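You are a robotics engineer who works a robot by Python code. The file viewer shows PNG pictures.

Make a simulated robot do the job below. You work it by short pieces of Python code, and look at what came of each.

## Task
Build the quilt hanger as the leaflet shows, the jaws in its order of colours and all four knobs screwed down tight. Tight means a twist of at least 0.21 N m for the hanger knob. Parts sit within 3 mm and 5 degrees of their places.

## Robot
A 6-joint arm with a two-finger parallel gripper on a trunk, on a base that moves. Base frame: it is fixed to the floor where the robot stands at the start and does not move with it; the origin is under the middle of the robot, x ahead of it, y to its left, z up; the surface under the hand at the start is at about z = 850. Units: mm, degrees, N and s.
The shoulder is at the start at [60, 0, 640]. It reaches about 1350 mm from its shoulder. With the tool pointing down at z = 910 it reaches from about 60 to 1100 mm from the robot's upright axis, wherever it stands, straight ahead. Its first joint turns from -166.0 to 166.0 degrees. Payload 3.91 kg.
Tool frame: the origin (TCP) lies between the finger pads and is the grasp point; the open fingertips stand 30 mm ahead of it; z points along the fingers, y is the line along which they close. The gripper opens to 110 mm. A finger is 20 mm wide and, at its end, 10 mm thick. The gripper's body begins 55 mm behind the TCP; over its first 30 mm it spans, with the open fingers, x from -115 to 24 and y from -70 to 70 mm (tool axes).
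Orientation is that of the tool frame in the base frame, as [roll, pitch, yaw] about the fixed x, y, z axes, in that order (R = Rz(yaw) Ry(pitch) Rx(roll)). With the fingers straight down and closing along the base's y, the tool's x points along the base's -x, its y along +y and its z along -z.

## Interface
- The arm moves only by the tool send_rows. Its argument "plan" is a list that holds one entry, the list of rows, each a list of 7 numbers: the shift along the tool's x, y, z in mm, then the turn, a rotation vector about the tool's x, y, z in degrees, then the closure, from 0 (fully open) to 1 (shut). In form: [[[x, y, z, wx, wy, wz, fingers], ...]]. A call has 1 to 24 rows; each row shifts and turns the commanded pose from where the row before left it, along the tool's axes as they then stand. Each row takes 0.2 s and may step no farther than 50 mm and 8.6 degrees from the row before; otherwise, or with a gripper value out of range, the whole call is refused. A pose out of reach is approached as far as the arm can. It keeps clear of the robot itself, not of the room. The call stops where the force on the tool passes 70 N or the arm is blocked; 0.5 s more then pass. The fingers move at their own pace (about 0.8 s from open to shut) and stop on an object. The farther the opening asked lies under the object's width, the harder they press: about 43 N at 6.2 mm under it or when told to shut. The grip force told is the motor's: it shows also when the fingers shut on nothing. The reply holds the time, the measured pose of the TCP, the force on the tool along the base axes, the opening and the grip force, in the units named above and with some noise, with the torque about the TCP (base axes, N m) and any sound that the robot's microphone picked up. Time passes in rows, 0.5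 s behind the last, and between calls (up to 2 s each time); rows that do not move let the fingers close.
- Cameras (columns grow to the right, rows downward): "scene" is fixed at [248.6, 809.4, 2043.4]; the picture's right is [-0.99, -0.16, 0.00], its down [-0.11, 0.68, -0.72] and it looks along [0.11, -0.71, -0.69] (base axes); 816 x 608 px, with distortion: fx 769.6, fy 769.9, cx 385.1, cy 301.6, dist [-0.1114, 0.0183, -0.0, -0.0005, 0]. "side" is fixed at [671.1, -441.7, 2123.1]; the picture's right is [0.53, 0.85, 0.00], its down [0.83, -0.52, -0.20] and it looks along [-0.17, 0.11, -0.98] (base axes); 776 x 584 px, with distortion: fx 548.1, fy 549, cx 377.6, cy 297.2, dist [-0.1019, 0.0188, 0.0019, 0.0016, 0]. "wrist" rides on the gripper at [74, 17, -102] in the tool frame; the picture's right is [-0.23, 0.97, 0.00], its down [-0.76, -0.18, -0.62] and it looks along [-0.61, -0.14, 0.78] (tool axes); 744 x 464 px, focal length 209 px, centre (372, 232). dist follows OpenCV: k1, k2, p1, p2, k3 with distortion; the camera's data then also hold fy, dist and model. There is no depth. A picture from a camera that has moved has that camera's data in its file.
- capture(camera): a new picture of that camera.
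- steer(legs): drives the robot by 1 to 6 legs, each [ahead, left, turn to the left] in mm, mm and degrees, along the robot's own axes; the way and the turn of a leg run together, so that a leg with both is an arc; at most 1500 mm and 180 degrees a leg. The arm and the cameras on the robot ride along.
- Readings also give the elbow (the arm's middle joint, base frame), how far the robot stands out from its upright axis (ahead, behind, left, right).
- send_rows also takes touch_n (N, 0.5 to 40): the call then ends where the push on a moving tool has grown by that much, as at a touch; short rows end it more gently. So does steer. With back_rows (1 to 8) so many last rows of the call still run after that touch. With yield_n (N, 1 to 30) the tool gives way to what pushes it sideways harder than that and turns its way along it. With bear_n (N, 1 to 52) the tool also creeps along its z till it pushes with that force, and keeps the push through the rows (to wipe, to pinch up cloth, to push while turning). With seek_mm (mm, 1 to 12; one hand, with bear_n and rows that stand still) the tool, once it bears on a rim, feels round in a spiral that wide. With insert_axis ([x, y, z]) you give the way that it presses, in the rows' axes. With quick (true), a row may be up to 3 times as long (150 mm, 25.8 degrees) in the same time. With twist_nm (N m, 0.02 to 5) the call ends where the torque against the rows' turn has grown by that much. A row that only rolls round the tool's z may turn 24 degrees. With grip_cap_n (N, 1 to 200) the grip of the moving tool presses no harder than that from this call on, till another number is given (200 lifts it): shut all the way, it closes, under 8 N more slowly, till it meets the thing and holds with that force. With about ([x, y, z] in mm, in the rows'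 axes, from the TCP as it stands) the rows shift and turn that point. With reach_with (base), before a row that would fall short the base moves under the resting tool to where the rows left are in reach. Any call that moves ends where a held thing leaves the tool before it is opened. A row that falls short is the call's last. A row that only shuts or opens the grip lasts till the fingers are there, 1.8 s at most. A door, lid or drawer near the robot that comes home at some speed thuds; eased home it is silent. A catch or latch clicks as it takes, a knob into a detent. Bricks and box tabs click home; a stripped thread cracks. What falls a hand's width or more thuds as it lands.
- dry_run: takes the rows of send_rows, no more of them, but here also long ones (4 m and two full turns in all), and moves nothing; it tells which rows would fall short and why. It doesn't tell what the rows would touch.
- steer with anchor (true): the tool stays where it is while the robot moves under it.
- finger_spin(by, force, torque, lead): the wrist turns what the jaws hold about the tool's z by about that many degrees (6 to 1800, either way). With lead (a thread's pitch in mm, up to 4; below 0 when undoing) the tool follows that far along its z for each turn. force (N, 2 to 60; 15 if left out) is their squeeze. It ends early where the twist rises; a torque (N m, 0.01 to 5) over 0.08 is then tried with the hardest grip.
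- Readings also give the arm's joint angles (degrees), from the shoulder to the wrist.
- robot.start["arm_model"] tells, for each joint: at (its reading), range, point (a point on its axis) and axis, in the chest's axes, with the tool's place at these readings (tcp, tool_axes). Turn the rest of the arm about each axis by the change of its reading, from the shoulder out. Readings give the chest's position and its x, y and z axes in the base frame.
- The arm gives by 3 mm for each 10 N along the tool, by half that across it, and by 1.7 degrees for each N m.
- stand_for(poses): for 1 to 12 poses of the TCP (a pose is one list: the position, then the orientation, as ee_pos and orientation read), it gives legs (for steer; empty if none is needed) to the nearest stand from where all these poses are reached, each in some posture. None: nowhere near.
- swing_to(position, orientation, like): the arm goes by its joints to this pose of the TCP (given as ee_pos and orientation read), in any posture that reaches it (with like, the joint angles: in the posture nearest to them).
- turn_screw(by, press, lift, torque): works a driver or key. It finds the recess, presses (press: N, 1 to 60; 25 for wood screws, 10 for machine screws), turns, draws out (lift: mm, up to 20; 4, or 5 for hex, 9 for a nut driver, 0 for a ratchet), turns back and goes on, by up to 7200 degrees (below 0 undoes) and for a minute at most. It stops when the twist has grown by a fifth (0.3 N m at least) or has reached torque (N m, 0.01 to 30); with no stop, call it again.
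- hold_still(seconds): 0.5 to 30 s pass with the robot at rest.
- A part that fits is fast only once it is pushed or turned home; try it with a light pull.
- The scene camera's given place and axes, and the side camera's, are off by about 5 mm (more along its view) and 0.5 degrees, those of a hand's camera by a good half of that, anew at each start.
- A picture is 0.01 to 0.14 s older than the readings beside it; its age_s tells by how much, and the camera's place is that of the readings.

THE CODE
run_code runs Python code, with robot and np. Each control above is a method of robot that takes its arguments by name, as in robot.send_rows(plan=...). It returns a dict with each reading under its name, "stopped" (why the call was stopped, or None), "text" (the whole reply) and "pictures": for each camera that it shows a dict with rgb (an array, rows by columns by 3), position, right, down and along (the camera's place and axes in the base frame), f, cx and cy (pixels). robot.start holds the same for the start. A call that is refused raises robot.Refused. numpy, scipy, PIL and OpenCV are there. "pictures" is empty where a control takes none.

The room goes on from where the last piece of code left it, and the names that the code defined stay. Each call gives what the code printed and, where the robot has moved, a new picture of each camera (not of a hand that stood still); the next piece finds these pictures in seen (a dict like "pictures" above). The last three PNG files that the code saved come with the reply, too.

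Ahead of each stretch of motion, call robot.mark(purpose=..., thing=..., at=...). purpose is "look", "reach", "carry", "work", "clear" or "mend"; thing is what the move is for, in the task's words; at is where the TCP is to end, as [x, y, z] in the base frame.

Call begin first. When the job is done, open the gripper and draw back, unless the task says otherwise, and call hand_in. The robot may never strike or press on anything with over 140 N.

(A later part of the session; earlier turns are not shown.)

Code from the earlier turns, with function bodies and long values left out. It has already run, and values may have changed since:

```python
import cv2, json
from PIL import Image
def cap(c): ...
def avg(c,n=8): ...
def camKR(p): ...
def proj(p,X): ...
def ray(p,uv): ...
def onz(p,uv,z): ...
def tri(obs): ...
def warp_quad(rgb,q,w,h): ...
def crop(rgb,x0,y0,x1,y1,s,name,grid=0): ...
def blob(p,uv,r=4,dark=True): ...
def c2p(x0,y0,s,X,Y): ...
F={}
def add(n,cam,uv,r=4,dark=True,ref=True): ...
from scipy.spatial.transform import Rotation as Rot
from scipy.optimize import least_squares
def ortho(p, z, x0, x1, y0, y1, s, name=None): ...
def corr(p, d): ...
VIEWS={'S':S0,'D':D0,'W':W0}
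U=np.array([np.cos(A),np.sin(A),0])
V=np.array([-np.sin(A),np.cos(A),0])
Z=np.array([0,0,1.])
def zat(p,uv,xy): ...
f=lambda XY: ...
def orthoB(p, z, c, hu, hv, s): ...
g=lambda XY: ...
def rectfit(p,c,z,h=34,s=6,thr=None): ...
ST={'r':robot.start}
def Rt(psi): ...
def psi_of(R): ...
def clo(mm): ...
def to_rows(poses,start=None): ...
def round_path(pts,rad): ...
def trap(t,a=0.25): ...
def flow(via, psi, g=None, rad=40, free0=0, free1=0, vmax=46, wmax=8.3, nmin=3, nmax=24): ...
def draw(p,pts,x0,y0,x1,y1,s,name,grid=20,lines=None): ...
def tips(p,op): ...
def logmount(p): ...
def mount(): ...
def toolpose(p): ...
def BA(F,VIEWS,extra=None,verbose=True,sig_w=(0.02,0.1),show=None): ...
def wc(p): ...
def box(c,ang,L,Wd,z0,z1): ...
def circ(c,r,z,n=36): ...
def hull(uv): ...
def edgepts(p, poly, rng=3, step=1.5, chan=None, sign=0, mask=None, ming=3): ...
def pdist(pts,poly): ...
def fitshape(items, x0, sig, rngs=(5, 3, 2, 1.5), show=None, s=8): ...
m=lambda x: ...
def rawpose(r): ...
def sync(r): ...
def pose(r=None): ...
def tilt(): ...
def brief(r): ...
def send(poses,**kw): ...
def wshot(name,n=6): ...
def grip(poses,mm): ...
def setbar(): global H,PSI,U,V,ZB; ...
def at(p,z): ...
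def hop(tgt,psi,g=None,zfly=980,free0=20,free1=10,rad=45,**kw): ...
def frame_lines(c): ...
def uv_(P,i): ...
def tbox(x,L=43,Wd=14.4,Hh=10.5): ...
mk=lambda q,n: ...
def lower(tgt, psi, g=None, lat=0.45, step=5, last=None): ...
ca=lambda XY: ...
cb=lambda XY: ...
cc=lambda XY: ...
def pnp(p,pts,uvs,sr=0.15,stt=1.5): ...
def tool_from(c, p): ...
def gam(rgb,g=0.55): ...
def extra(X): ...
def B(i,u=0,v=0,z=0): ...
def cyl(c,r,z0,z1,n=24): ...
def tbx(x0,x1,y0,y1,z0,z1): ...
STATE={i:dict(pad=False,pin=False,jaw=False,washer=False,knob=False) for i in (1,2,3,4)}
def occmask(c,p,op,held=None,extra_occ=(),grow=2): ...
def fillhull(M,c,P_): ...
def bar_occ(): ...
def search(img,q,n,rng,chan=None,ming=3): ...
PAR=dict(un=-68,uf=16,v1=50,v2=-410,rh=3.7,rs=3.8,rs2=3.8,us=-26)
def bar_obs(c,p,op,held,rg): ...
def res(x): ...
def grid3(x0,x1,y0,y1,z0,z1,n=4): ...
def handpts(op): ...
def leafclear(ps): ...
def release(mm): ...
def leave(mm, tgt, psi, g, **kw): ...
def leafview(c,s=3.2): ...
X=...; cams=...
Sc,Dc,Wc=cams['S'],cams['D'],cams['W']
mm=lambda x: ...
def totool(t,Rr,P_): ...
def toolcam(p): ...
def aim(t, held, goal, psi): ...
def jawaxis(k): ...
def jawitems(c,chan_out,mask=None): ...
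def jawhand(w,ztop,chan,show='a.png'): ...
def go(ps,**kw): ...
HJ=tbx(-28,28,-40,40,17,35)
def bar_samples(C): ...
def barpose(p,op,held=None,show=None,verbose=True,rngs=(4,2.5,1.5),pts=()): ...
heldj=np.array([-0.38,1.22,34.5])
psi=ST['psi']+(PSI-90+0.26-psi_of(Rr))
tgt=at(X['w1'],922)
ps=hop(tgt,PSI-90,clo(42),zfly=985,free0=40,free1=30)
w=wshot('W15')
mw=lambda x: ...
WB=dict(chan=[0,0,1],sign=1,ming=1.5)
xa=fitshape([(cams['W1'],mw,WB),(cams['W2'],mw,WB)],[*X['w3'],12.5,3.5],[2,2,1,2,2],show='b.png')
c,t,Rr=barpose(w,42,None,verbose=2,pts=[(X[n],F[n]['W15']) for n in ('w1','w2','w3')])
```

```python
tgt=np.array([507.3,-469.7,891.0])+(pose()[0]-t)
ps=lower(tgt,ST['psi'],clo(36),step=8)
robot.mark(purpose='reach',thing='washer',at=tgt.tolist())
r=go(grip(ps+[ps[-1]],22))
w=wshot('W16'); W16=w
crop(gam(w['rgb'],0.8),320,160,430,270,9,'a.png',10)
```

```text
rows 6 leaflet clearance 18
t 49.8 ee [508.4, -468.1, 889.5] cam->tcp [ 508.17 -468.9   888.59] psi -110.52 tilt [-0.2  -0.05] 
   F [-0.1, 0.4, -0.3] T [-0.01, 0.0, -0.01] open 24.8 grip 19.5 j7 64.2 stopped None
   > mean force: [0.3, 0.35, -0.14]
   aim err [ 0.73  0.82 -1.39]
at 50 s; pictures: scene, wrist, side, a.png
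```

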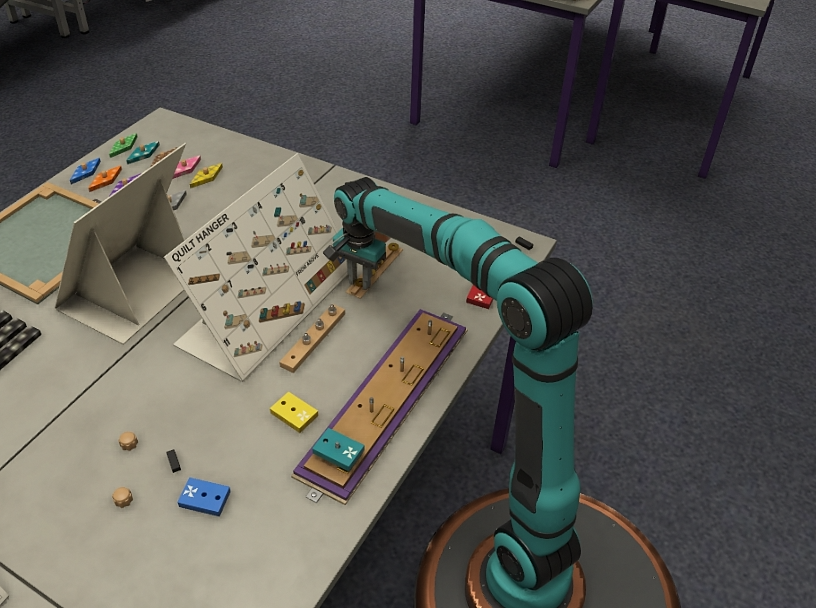

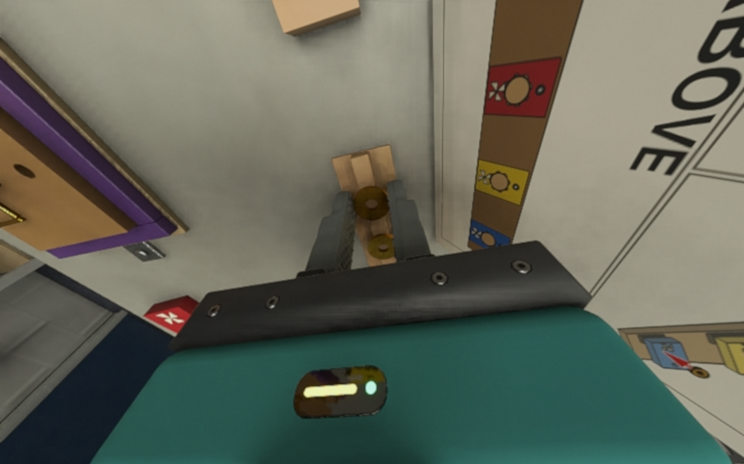

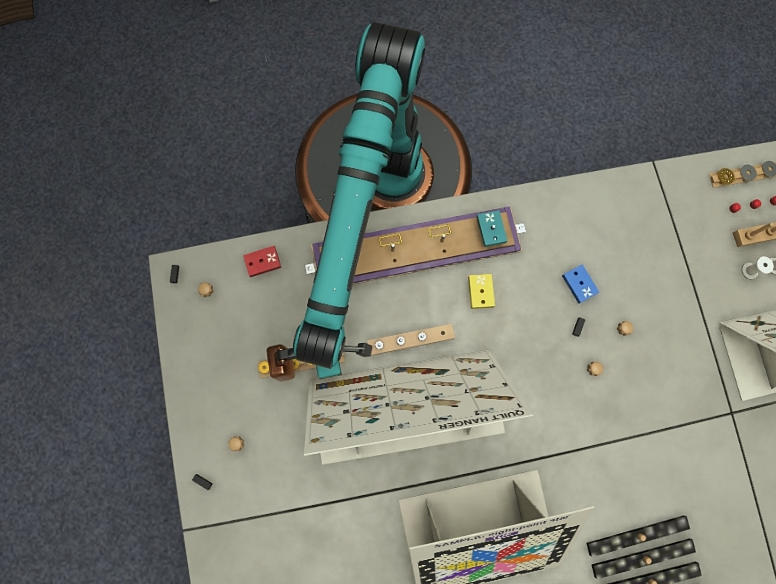

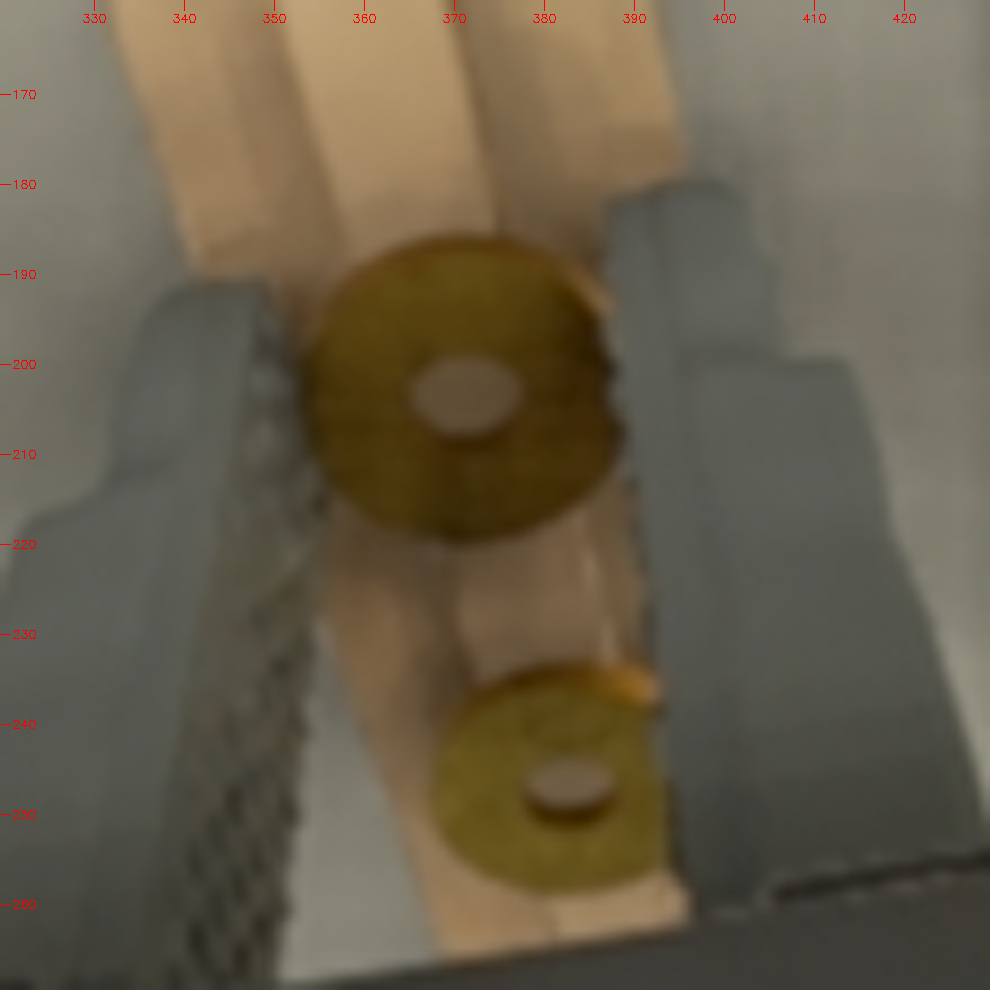

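```python
def washhand(w,ztop,show='a.png'):
    tc=toolcam(w); mk=lambda q,n: abs(n[1])>0.55
    return fitshape([(tc,lambda x:cyl(x[:2],x[3],x[2],x[2]+3.3,32),dict(chan=[0,0,1],sign=1,ming=1.2,mask=mk))],[0,0.2,ztop,12.95],[3,0.5,0.02,0.3],rngs=(4,2.5,1.5),show=show)
F['w2']['W16']=np.array(c2p(320,160,9,570,793))
c,t,Rr=barpose(w,25,None,verbose=2,pts=[(X['w2'],F['w2']['W16'])])
zt=t[2]-866.3; xh=washhand(w,zt); print('hole',onz(toolcam(w),c2p(320,160,9,466,404),zt), totool(t,Rr,X['w1']))
heldw=np.array([xh[0],xh[1],zt+3.5]); psi=PSI-15
tgt=B(1,-26,0,38+9)-Rt(psi)@heldw; print(tgt)
ps=hop(tgt,psi,zfly=985,free0=130,free1=10)
robot.mark(purpose='carry',thing='washer',at=(tgt-[0,0,17]).tolist())
r=go(ps)
w=wshot('W17'); HW=cyl(heldw,14,heldw[2],heldw[2]-4)
c,t,Rr=barpose(w,25,HW,show='b.png',verbose=2); print(uv_(t+Rr@heldw,1))
crop(gam(w['rgb'],0.8),320,150,430,260,9,'c.png',10)
```

```text
barpose tcp [ 506.89 -468.35  890.38] vs reading [-1.29  0.55  1.8 ] psi -110.55 tilt [-0.2  -0.04] n 48 med 0.15
     far:-0.1 end2:-0.2 hole4:0.1 [0.02 0.06]
fit [-1.63  0.11 24.08 12.97] n 49 med|r| 0.10 inl 0.94
hole [-1.43  0.31 24.08] [-0.98  0.9  24.07]
[456.33  11.98 949.71]
rows 18 leaflet clearance 20
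t 54.6 ee [458.6, 11.1, 949.4] cam->tcp [457.25  11.41 950.99] psi -35.85 tilt [-0.03 -0.3 ] 
   F [-0.3, 0.7, 0.7] T [0.0, -0.01, 0.0] open 24.8 grip 19.9 j7 37.5 stopped None
   aim err [ 0.93 -0.57  1.28]
barpose tcp [457.74  11.36 950.89] vs reading [ 0.49 -0.05 -0.1 ] psi -35.79 tilt [-0.03 -0.32] n 411 med 0.11
     near:0.1 far:-0.0 end1:-0.1 end2:0.1 hole2:0.4 stud2:0.2 shaft2:0.0 stud2:0.2 shaft2:0.3 hole3:0.2 stud3:0.3 shaft3:0.2 stud3:0.1 shaft3:0.2 hole4:-0.0 stud4:0.6 shaft4:0.1 stud4:0.7 shaft4:0.3 []
[-24.3  -0.   48.2]
at 55 s; pictures: scene, wrist, side, a.png, b.png, c.png
```

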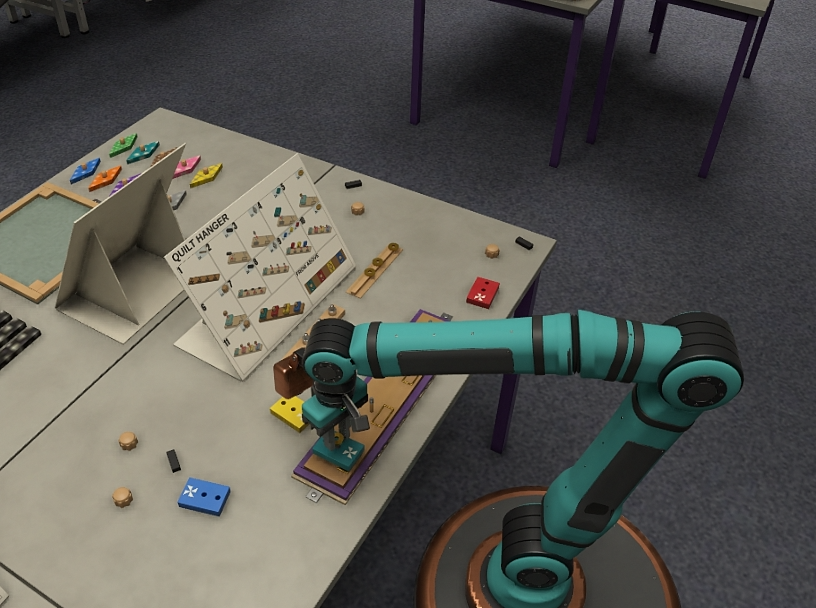

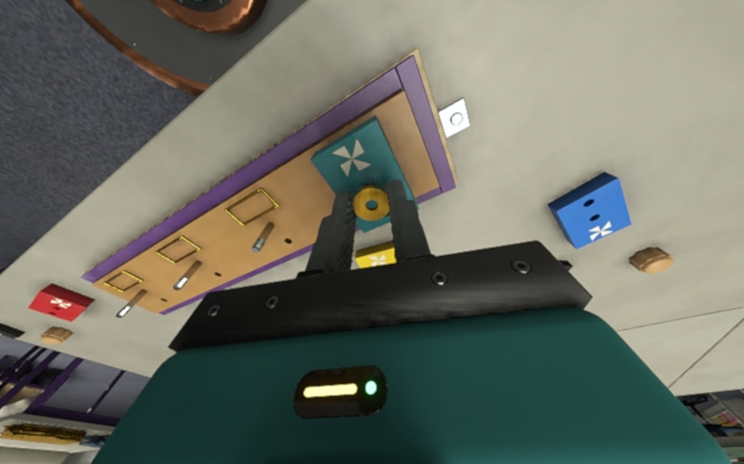

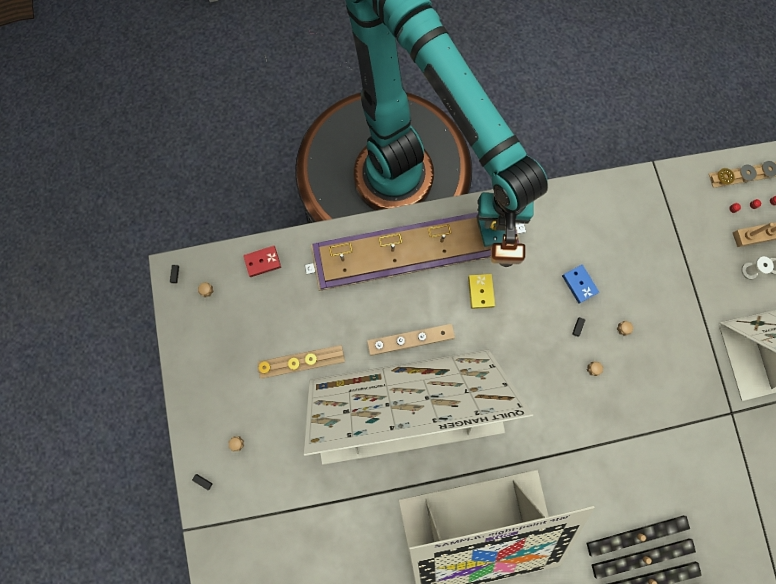

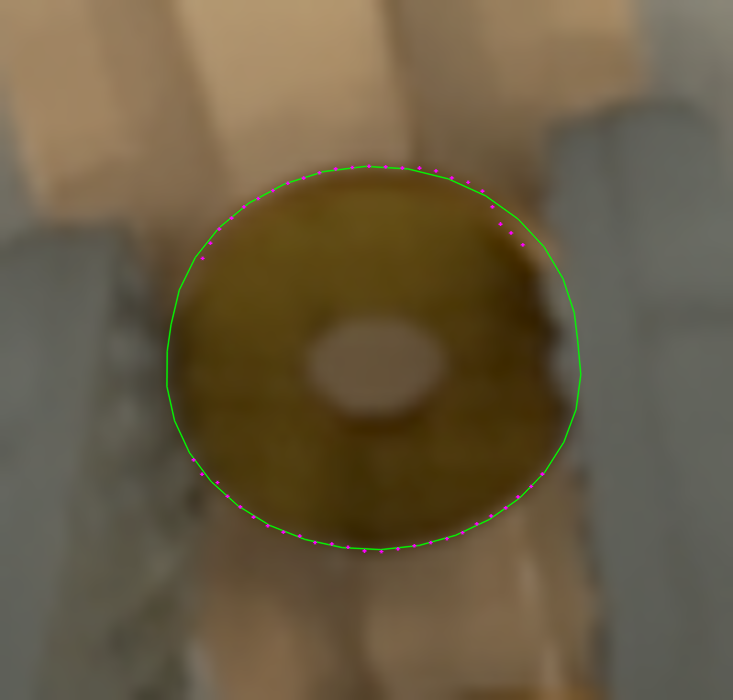

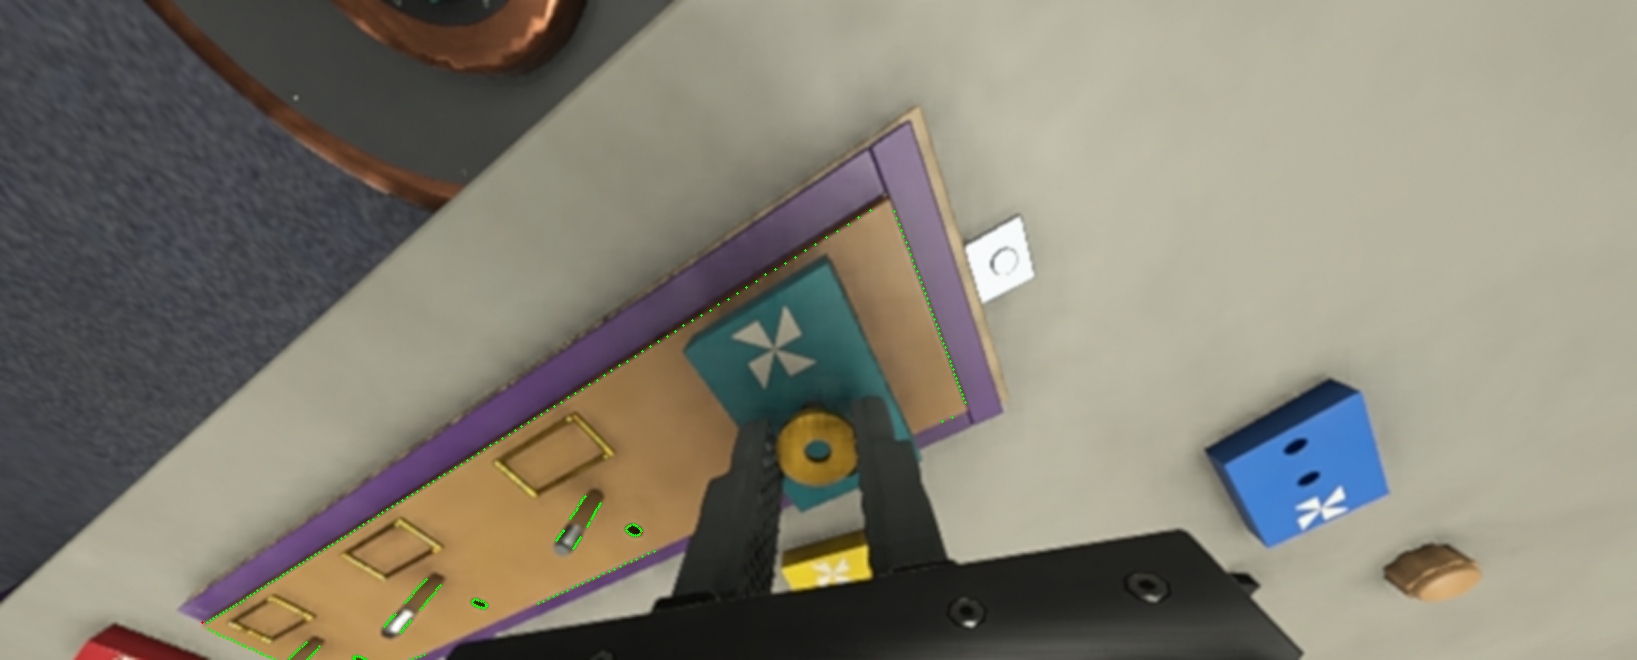

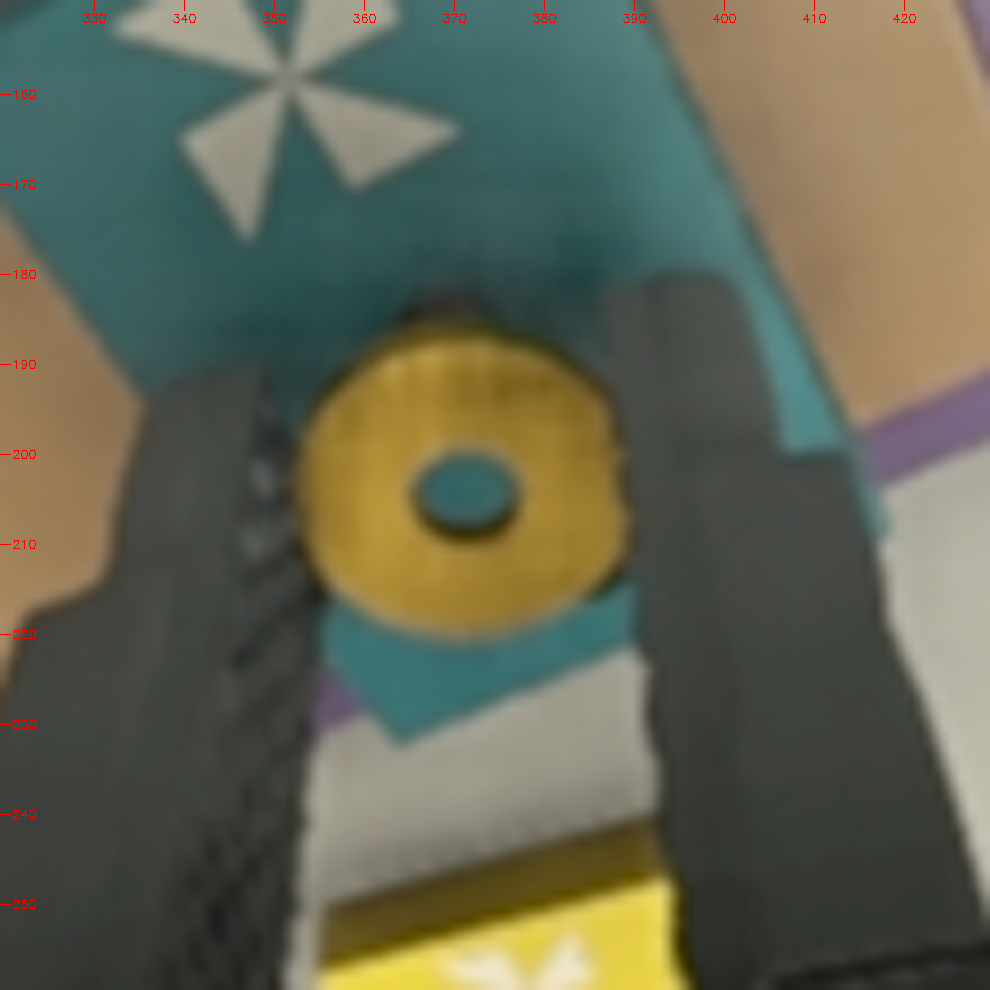

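```python
def jawonbar(c,i,chan,M,show=None):
    mk=lambda q,n: M[int(round(np.clip(q[1],0,463))),int(round(np.clip(q[0],0,743)))]==0
    def mj(x):
        a=PSI+x[2]; e=np.array([np.cos(np.radians(a)),np.sin(np.radians(a)),0]); return box(B(i,-26+x[0],x[1])-0.85*e,a,77.5,52.9,ZB+x[3]-16,ZB+x[3])
    return fitshape([(c,mj,dict(chan=chan,sign=1 if chan is not None else 0,mask=mk,ming=2))],[0,0,0,28],[1,1,2,2],rngs=(3,2,1.5),show=show)
xj1=jawonbar(c,1,[1,0,0],occmask(c,w,25,HW),show='a.png')
print('hole in hand',onz(toolcam(w),c2p(320,150,9,466,496),zt))
heldw=np.array([-1.55,0.2,zt+3.5])
tgt=aim(t,heldw,B(1,-26,0,28+30.6-heldw[2]),ST['psi'])
ps=lower(tgt,ST['psi'],lat=0.3,step=2.2)
robot.mark(purpose='carry',thing='washer',at=tgt.tolist())
r=go(ps,touch_n=3)
w=wshot('W18')
c,t,Rr=barpose(w,25,HW); print(uv_(t+Rr@heldw,1))
crop(gam(w['rgb'],0.8),320,150,430,260,9,'c.png',10)
```

```text
fit [-0.43 -0.41 -0.05 29.14] n 143 med|r| 0.16 inl 0.90
hole in hand [-1.55  0.24 24.08]
rows 8 leaflet clearance 210
t 56.6 ee [457.8, 12.3, 933.7] cam->tcp [457.31  12.13 934.83] psi -35.85 tilt [-0.23  0.24] 
   F [0.3, -1.2, -0.2] T [-0.06, -0.02, 0.03] open 24.8 grip 19.7 j7 37.8 stopped None
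   aim err [1.46 0.22 1.  ]
barpose tcp [456.5   12.29 935.21] vs reading [-0.81  0.16  0.39] psi -35.83 tilt [-0.21  0.23] n 373 med 0.10
[-26.1   0.3  32.5]
at 57 s; pictures: scene, wrist, side, a.png, c.png
```

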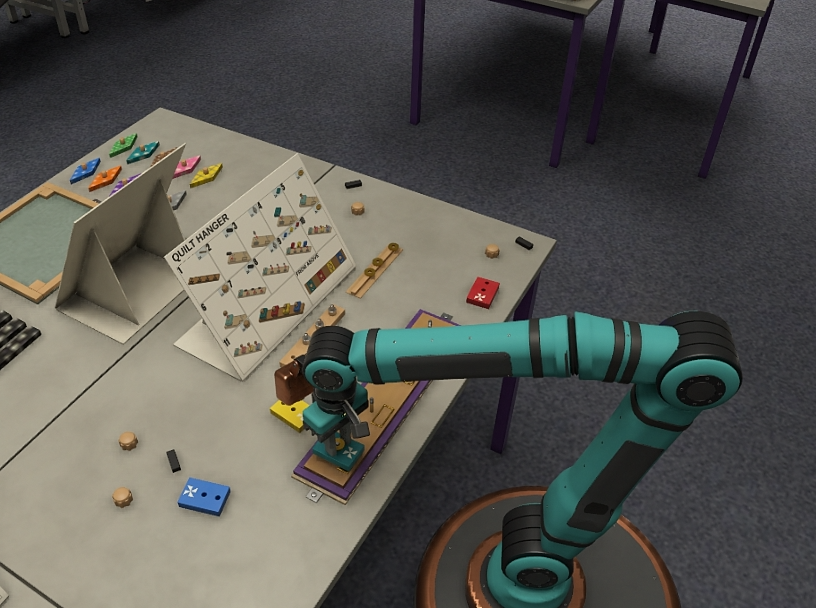

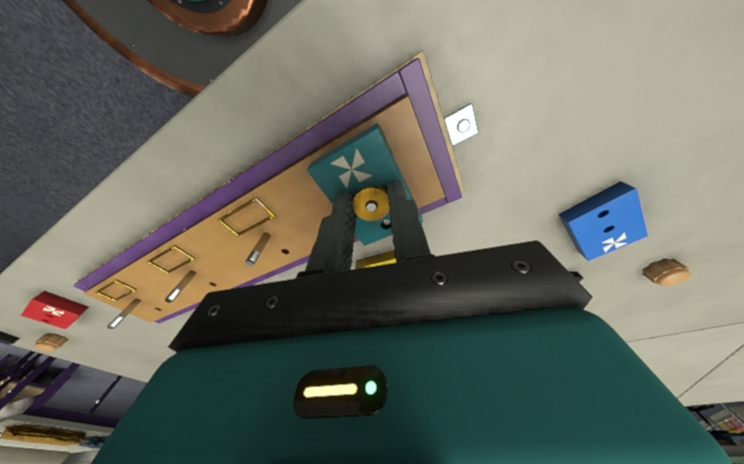

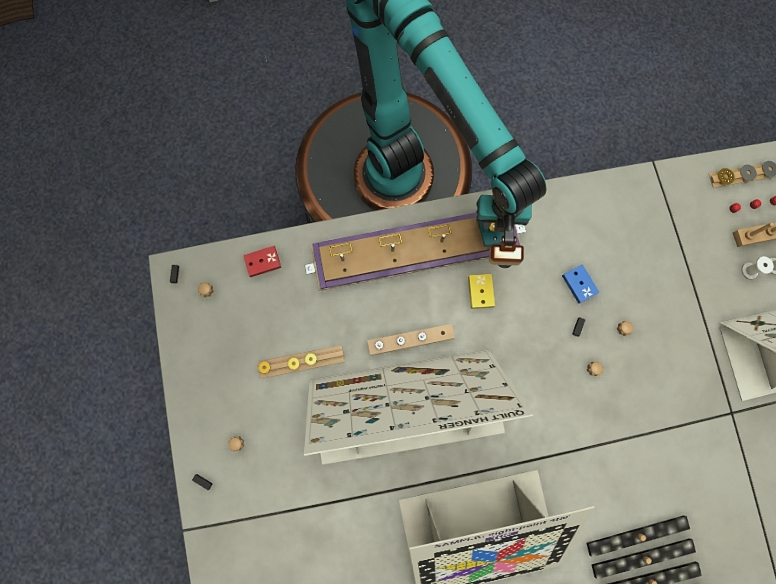

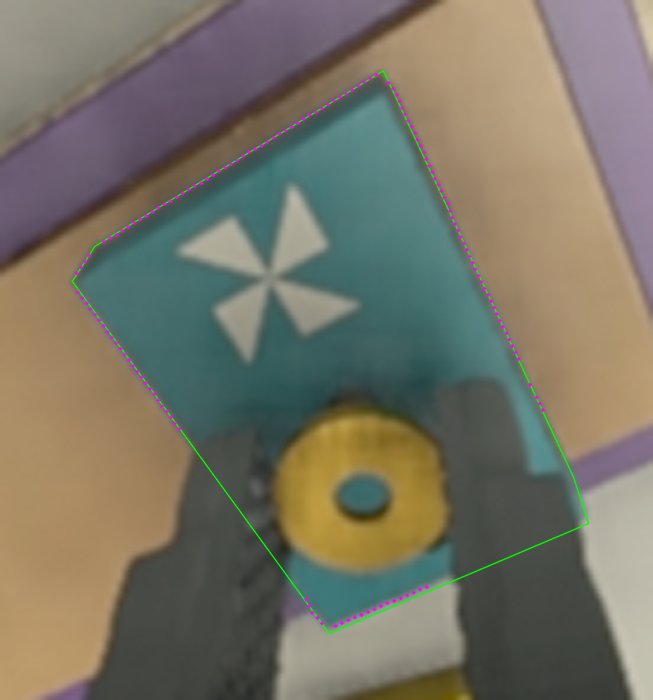

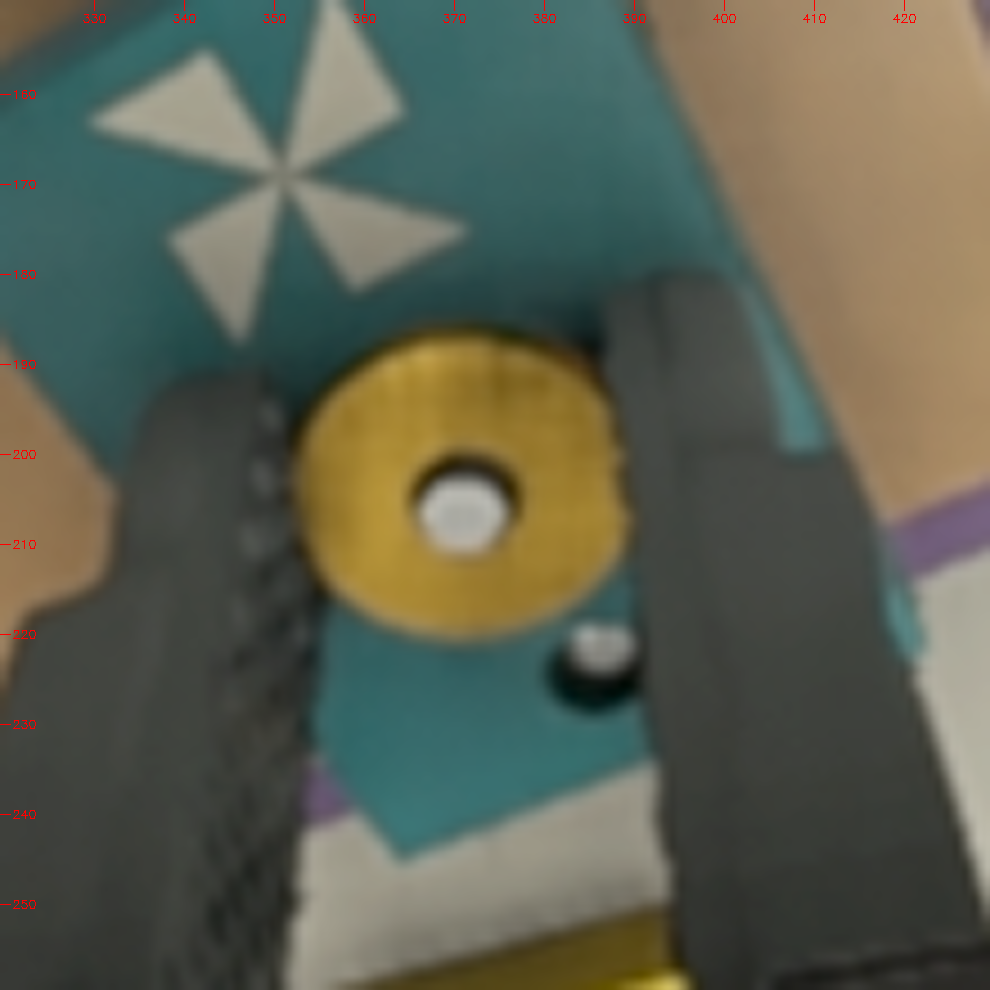

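```python
KN={}
for nm,sx,dx in [('k1',f((166,348)),c2p(350,190,5,1231,890)),('k2',f((129,684)),c2p(350,190,5,1384,687)),('k3',c2p(330,165,6,166,244),c2p(140,230,4,380,857)),('k4',c2p(330,165,6,974,498),c2p(140,230,4,257,236))]:
    KN[nm]=tri([(Sc,sx),(Dc,dx)])[0]
print(KN)
robot.mark(purpose='clear',thing='washer',at=at(pose()[0],965).tolist())
r=release(34); STATE[1]['washer']=True
tgt=at(KN['k2'],928)
ps=hop(tgt,PSI,clo(52),zfly=975,free0=20,free1=10)
robot.mark(purpose='reach',thing='knob',at=at(KN['k2'],885).tolist())
r=go(ps)
w=wshot('W19')
crop(w['rgb'],330,140,420,230,10,'a.png',10)
crop(VIEWS['W18']['rgb'],630,245,705,300,12,'b.png',10)
```

```text
{'k1': array([858.06,  38.06, 869.5 ]), 'k2': array([820.74, 156.72, 870.49]), 'k3': array([ 566.96, -751.8 ,  870.06]), 'k4': array([ 216.76, -641.49,  870.01])}
t 57.1 ee [457.7, 12.2, 933.7] cam->tcp [457.26  12.03 934.8 ] psi -35.85 tilt [-0.24  0.28] 
   F [-0.4, -0.5, -0.1] T [0.01, 0.01, 0.0] open 33.5 grip 0.1 j7 37.8 stopped None
   > mean force: [0.57, -0.69, -0.35]
   aim err [-0.05 -0.1  -0.03]
rows 13 leaflet clearance 171
t 60.7 ee [819.7, 159.8, 928.3] cam->tcp [818.71 158.   928.94] psi -20.27 tilt [ 0.2  -0.08] 
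   F [0.9, -0.1, -0.1] T [0.0, -0.02, -0.02] open 51.4 grip 0.0 j7 32.0 stopped None
   aim err [-2.03  1.28  0.94]
at 61 s; pictures: scene, wrist, side, a.png, b.png
```

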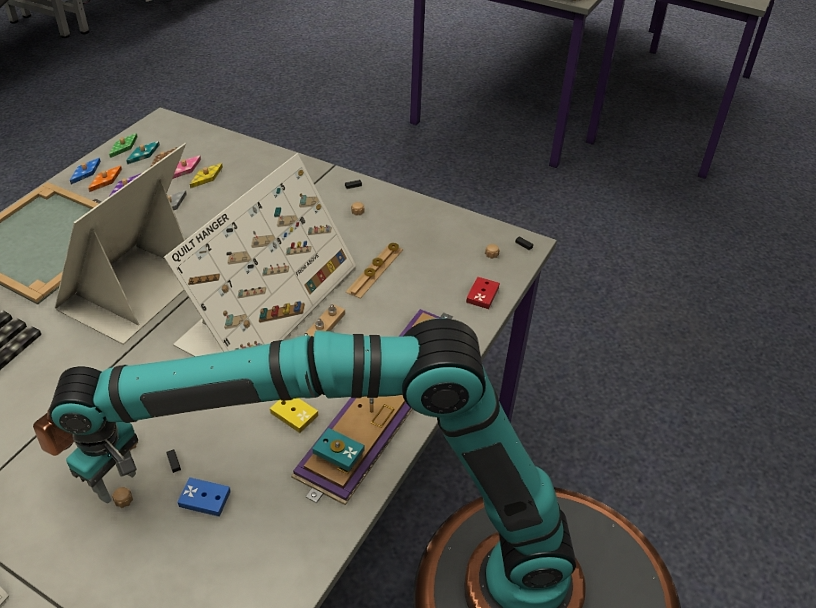

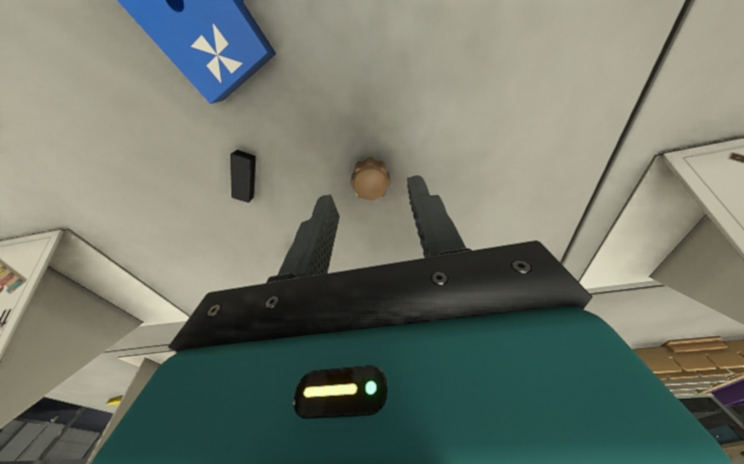

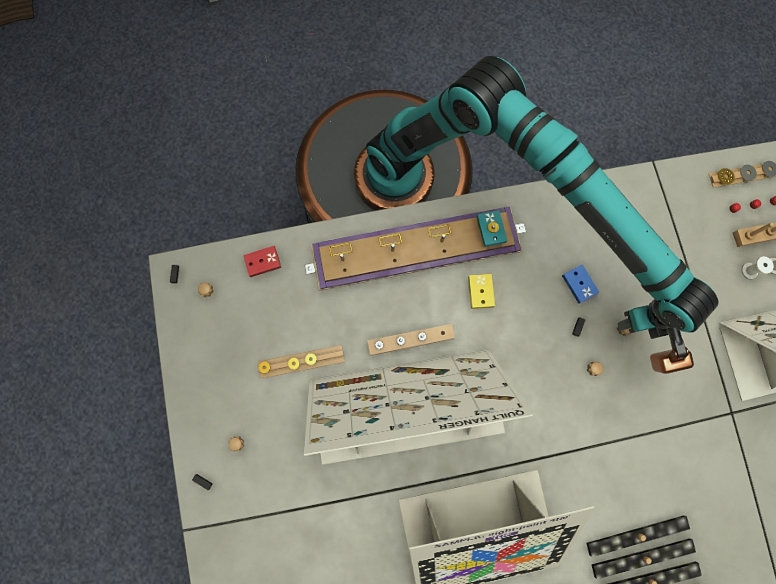

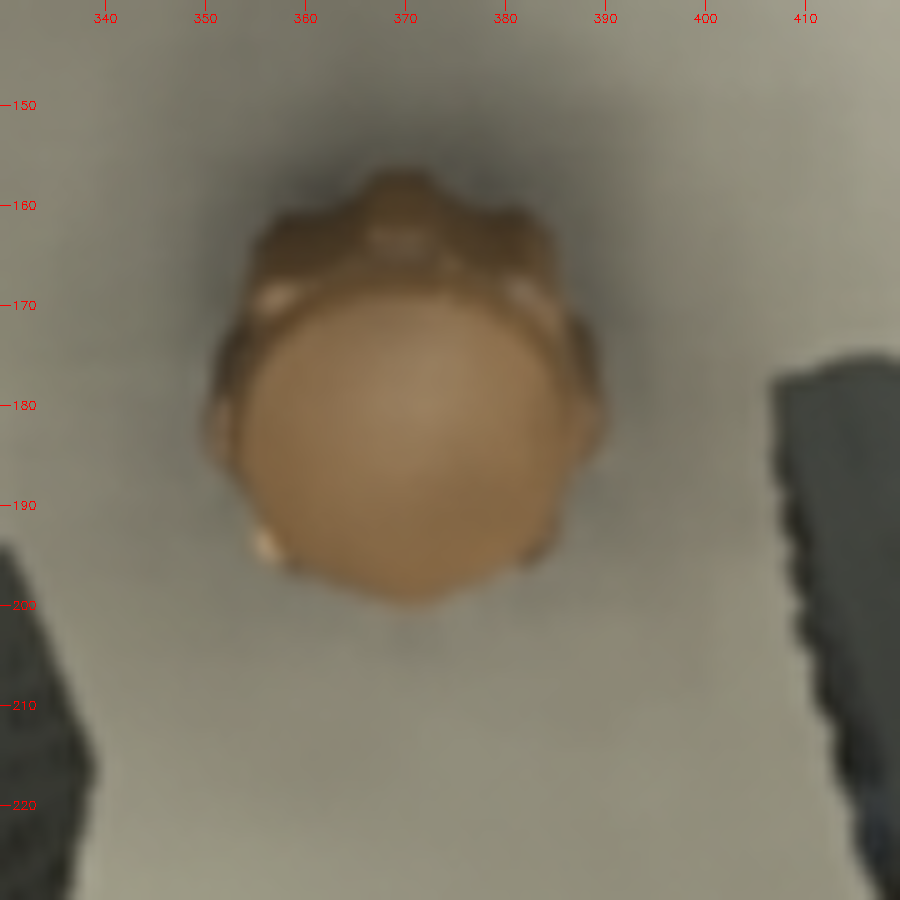

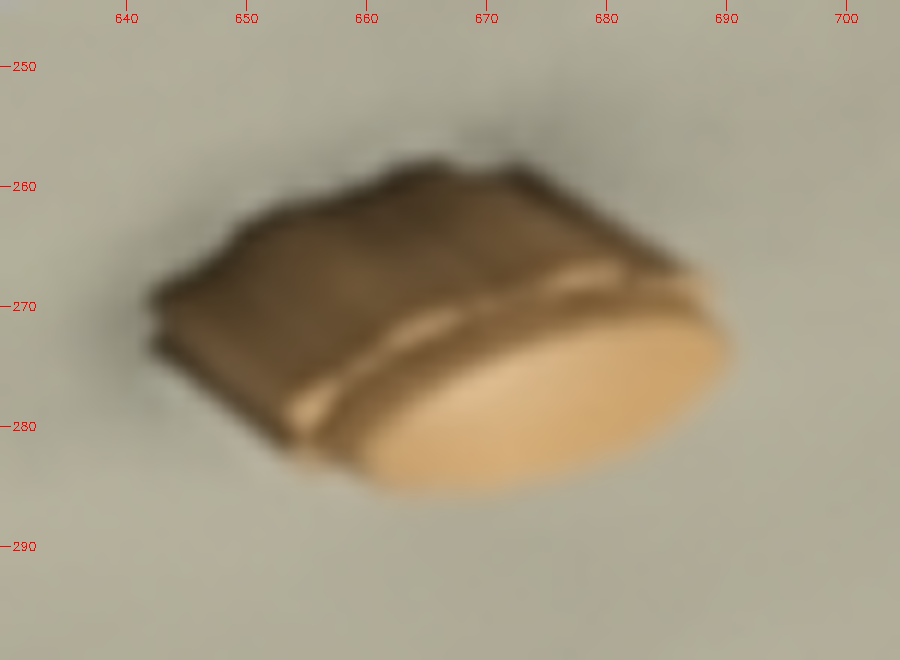

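```python
W19=w
def knobparts(x,zdir=1):
    cx,cy,z0,ph,rc,hh,rl,hl=x
    P_=[np.vstack([circ([cx,cy],rc,z0,32),circ([cx,cy],rc,z0+zdir*(hh-1),32),circ([cx,cy],rc-1.5,z0+zdir*hh,32)])]
    for k in range(8):
        a=np.radians(ph+45*k); P_.append(cyl([cx+(rl-3.6)*np.cos(a),cy+(rl-3.6)*np.sin(a)],3.6,z0,z0+zdir*hl,12))
    return P_
def woodcontour(c,x,zdir=1,M=None,lev=None):
    uv=proj(c,np.vstack(knobparts(x,zdir))); x0,y0=np.maximum(uv.min(0).astype(int)-8,0); x1,y1=uv.max(0).astype(int)+9
    sub=c['rgb'][y0:y1,x0:x1].astype(np.float32); wd=(sub[...,0]-sub[...,2])/(sub.sum(2)+30)
    s=6; big=cv2.resize(wd,None,fx=s,fy=s,interpolation=cv2.INTER_CUBIC)
    lev=lev or (np.percentile(wd,15)+np.percentile(wd,85))/2
    cs,_=cv2.findContours((big>lev).astype(np.uint8),cv2.RETR_EXTERNAL,cv2.CHAIN_APPROX_NONE); cn=max(cs,key=cv2.contourArea).reshape(-1,2)[::5]
    pts=(cn+0.5)/s-0.5+[x0,y0]
    if M is not None: pts=pts[M[pts[:,1].round().astype(int),pts[:,0].round().astype(int)]==0]
    return pts
def knobfit(cs,x0,sig,zdir=1,M=None,show='a.png',phases=(0,15,30)):
    x0=np.array(x0,float); sig=np.array(sig,float); E=[woodcontour(c,x0,zdir,M) for c in cs]
    def polys(c,x):
        out=[]
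        for P_ in knobparts(x,zdir): uv=proj(c,P_); out.append(uv[hull(uv)])
        return out
    best=None
    for dp in phases:
        xs=x0.copy(); xs[3]+=dp
        res=lambda x: np.concatenate([np.min([pdist(e,q) for q in polys(c,x)],0)/0.5 for c,e in zip(cs,E)]+[(x-xs)/sig])
        so=least_squares(res,xs,loss='soft_l1',f_scale=1.5,max_nfev=30)
        if best is None or so.cost<best.cost: best=so
    x=best.x; print('knob',x,'med %.2f'%np.median(np.abs(best.fun[:-8]*0.5)))
    if show:
        tiles=[]
        for c,e in zip(cs,E):
            x0_,y0_=np.maximum(e.min(0).astype(int)-12,0); x1_,y1_=e.max(0).astype(int)+13
            sub=gam(np.ascontiguousarray(c['rgb'][y0_:y1_,x0_:x1_]),0.8); sc=min(600/sub.shape[0],600/sub.shape[1]); im=cv2.resize(sub,None,fx=sc,fy=sc,interpolation=cv2.INTER_CUBIC)
            T=lambda uv:((np.atleast_2d(uv)-[x0_,y0_]+0.5)*sc-0.5)*16
            for q in polys(c,x): cv2.polylines(im,[T(q).round().astype(np.int32)],True,(0,255,0),1,cv2.LINE_AA,4)
            for q in e: cv2.circle(im,tuple(int(v) for v in T(q)[0]),20,(255,0,255),-1,cv2.LINE_AA,4)
            tiles.append(im)
        Hh=max(t_.shape[0] for t_ in tiles); Image.fromarray(np.hstack([np.pad(t_,((0,Hh-t_.shape[0]),(0,0),(0,0))) for t_ in tiles])).save(show)
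    return x
xk4=knobfit([cams['W1'],cams['W2']],[217,-641.5,851,0,14.5,21,17,16],[3,3,1,60,2,3,2,3],show='b.png')
c18=barpose(VIEWS['W18'],25,HW)[0]
xk=knobfit([wc(w),c18],[820.7,156.7,851,0,14.5,21,17,16],[3,3,1,60,2,3,2,3])
xk=knobfit([wc(w)],[820.7,156.7,851,xk[3],*xk4[4:]],[3,3,0.05,60,.2,.3,.2,.3],show='c.png',phases=(0,))
```

```text
knob [ 215.88 -641.06  853.12    1.54   14.51   18.27   16.72   15.29] med 0.29
barpose tcp [456.58  12.36 935.2 ] vs reading [-0.81  0.16  0.38] psi -35.83 tilt [-0.21  0.23] n 372 med 0.10
knob [820.35 156.5  851.74  13.42  14.34  19.69  16.35  17.2 ] med 0.26
knob [821.15 155.77 851.    13.38  14.73  18.35  16.75  15.53] med 0.15
at 61 s; pictures: b.png, a.png, c.png
```

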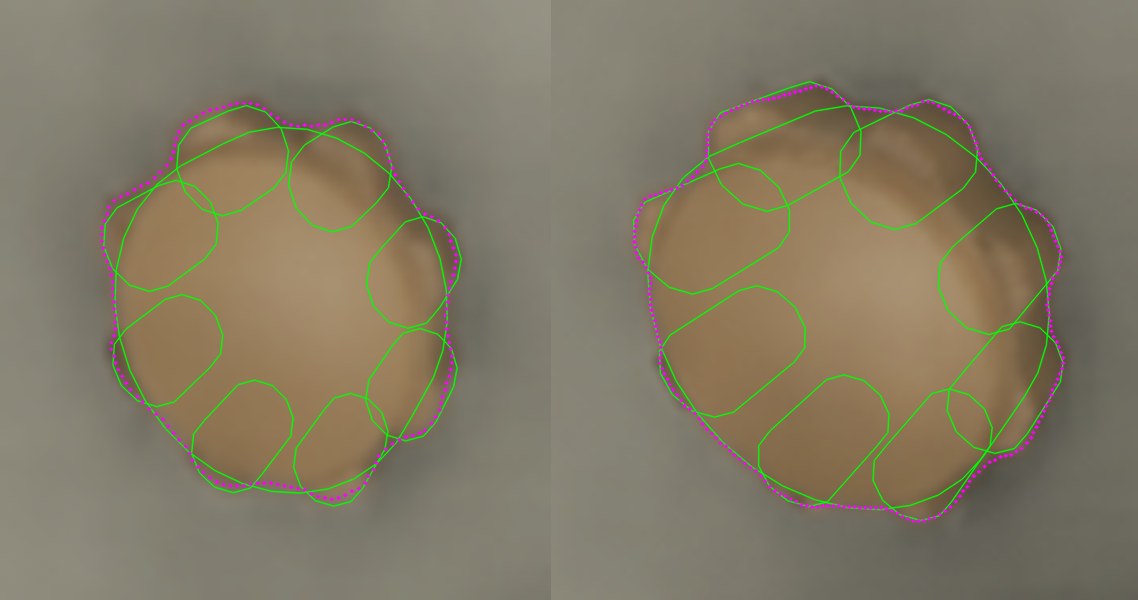

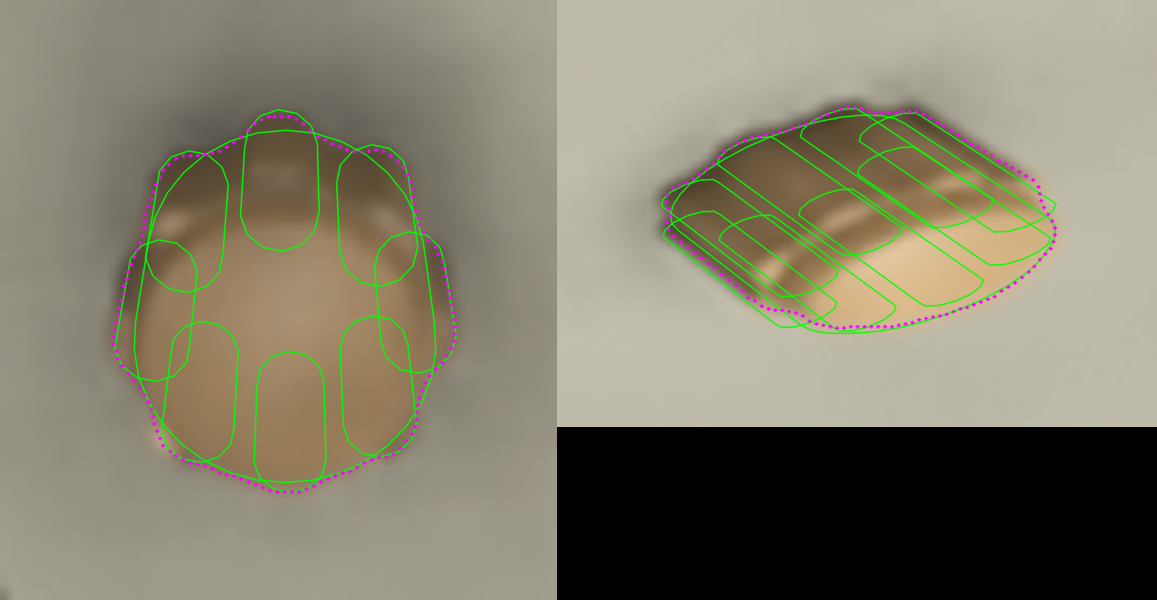

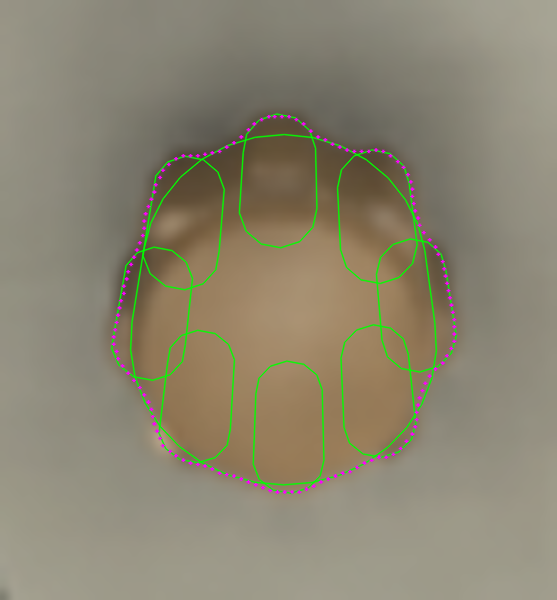

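```python
tgt=np.array([820.95,155.95,884.8]); psi=13.4+22.5+45-90
ps=lower(tgt,psi,clo(46),step=8,lat=0.6)
robot.mark(purpose='reach',thing='knob',at=tgt.tolist())
r=go(grip(ps+[ps[-1]],26))
w=wshot('W20'); W20=w
crop(gam(w['rgb'],0.8),320,160,430,250,9,'a.png',10)
```

```text
rows 8 leaflet clearance 254
t 62.8 ee [820.5, 156.6, 884.6] cam->tcp [821.55 155.72 885.64] psi -9.39 tilt [-0.04 -0.02] 
   F [0.0, -0.2, 0.8] T [-0.01, -0.01, 0.0] open 31.6 grip 26.6 j7 20.9 stopped None
   > mean force: [0.26, -0.06, -0.11]
   aim err [ 0.6  -0.23  0.84]
at 63 s; pictures: scene, wrist, side, a.png
```

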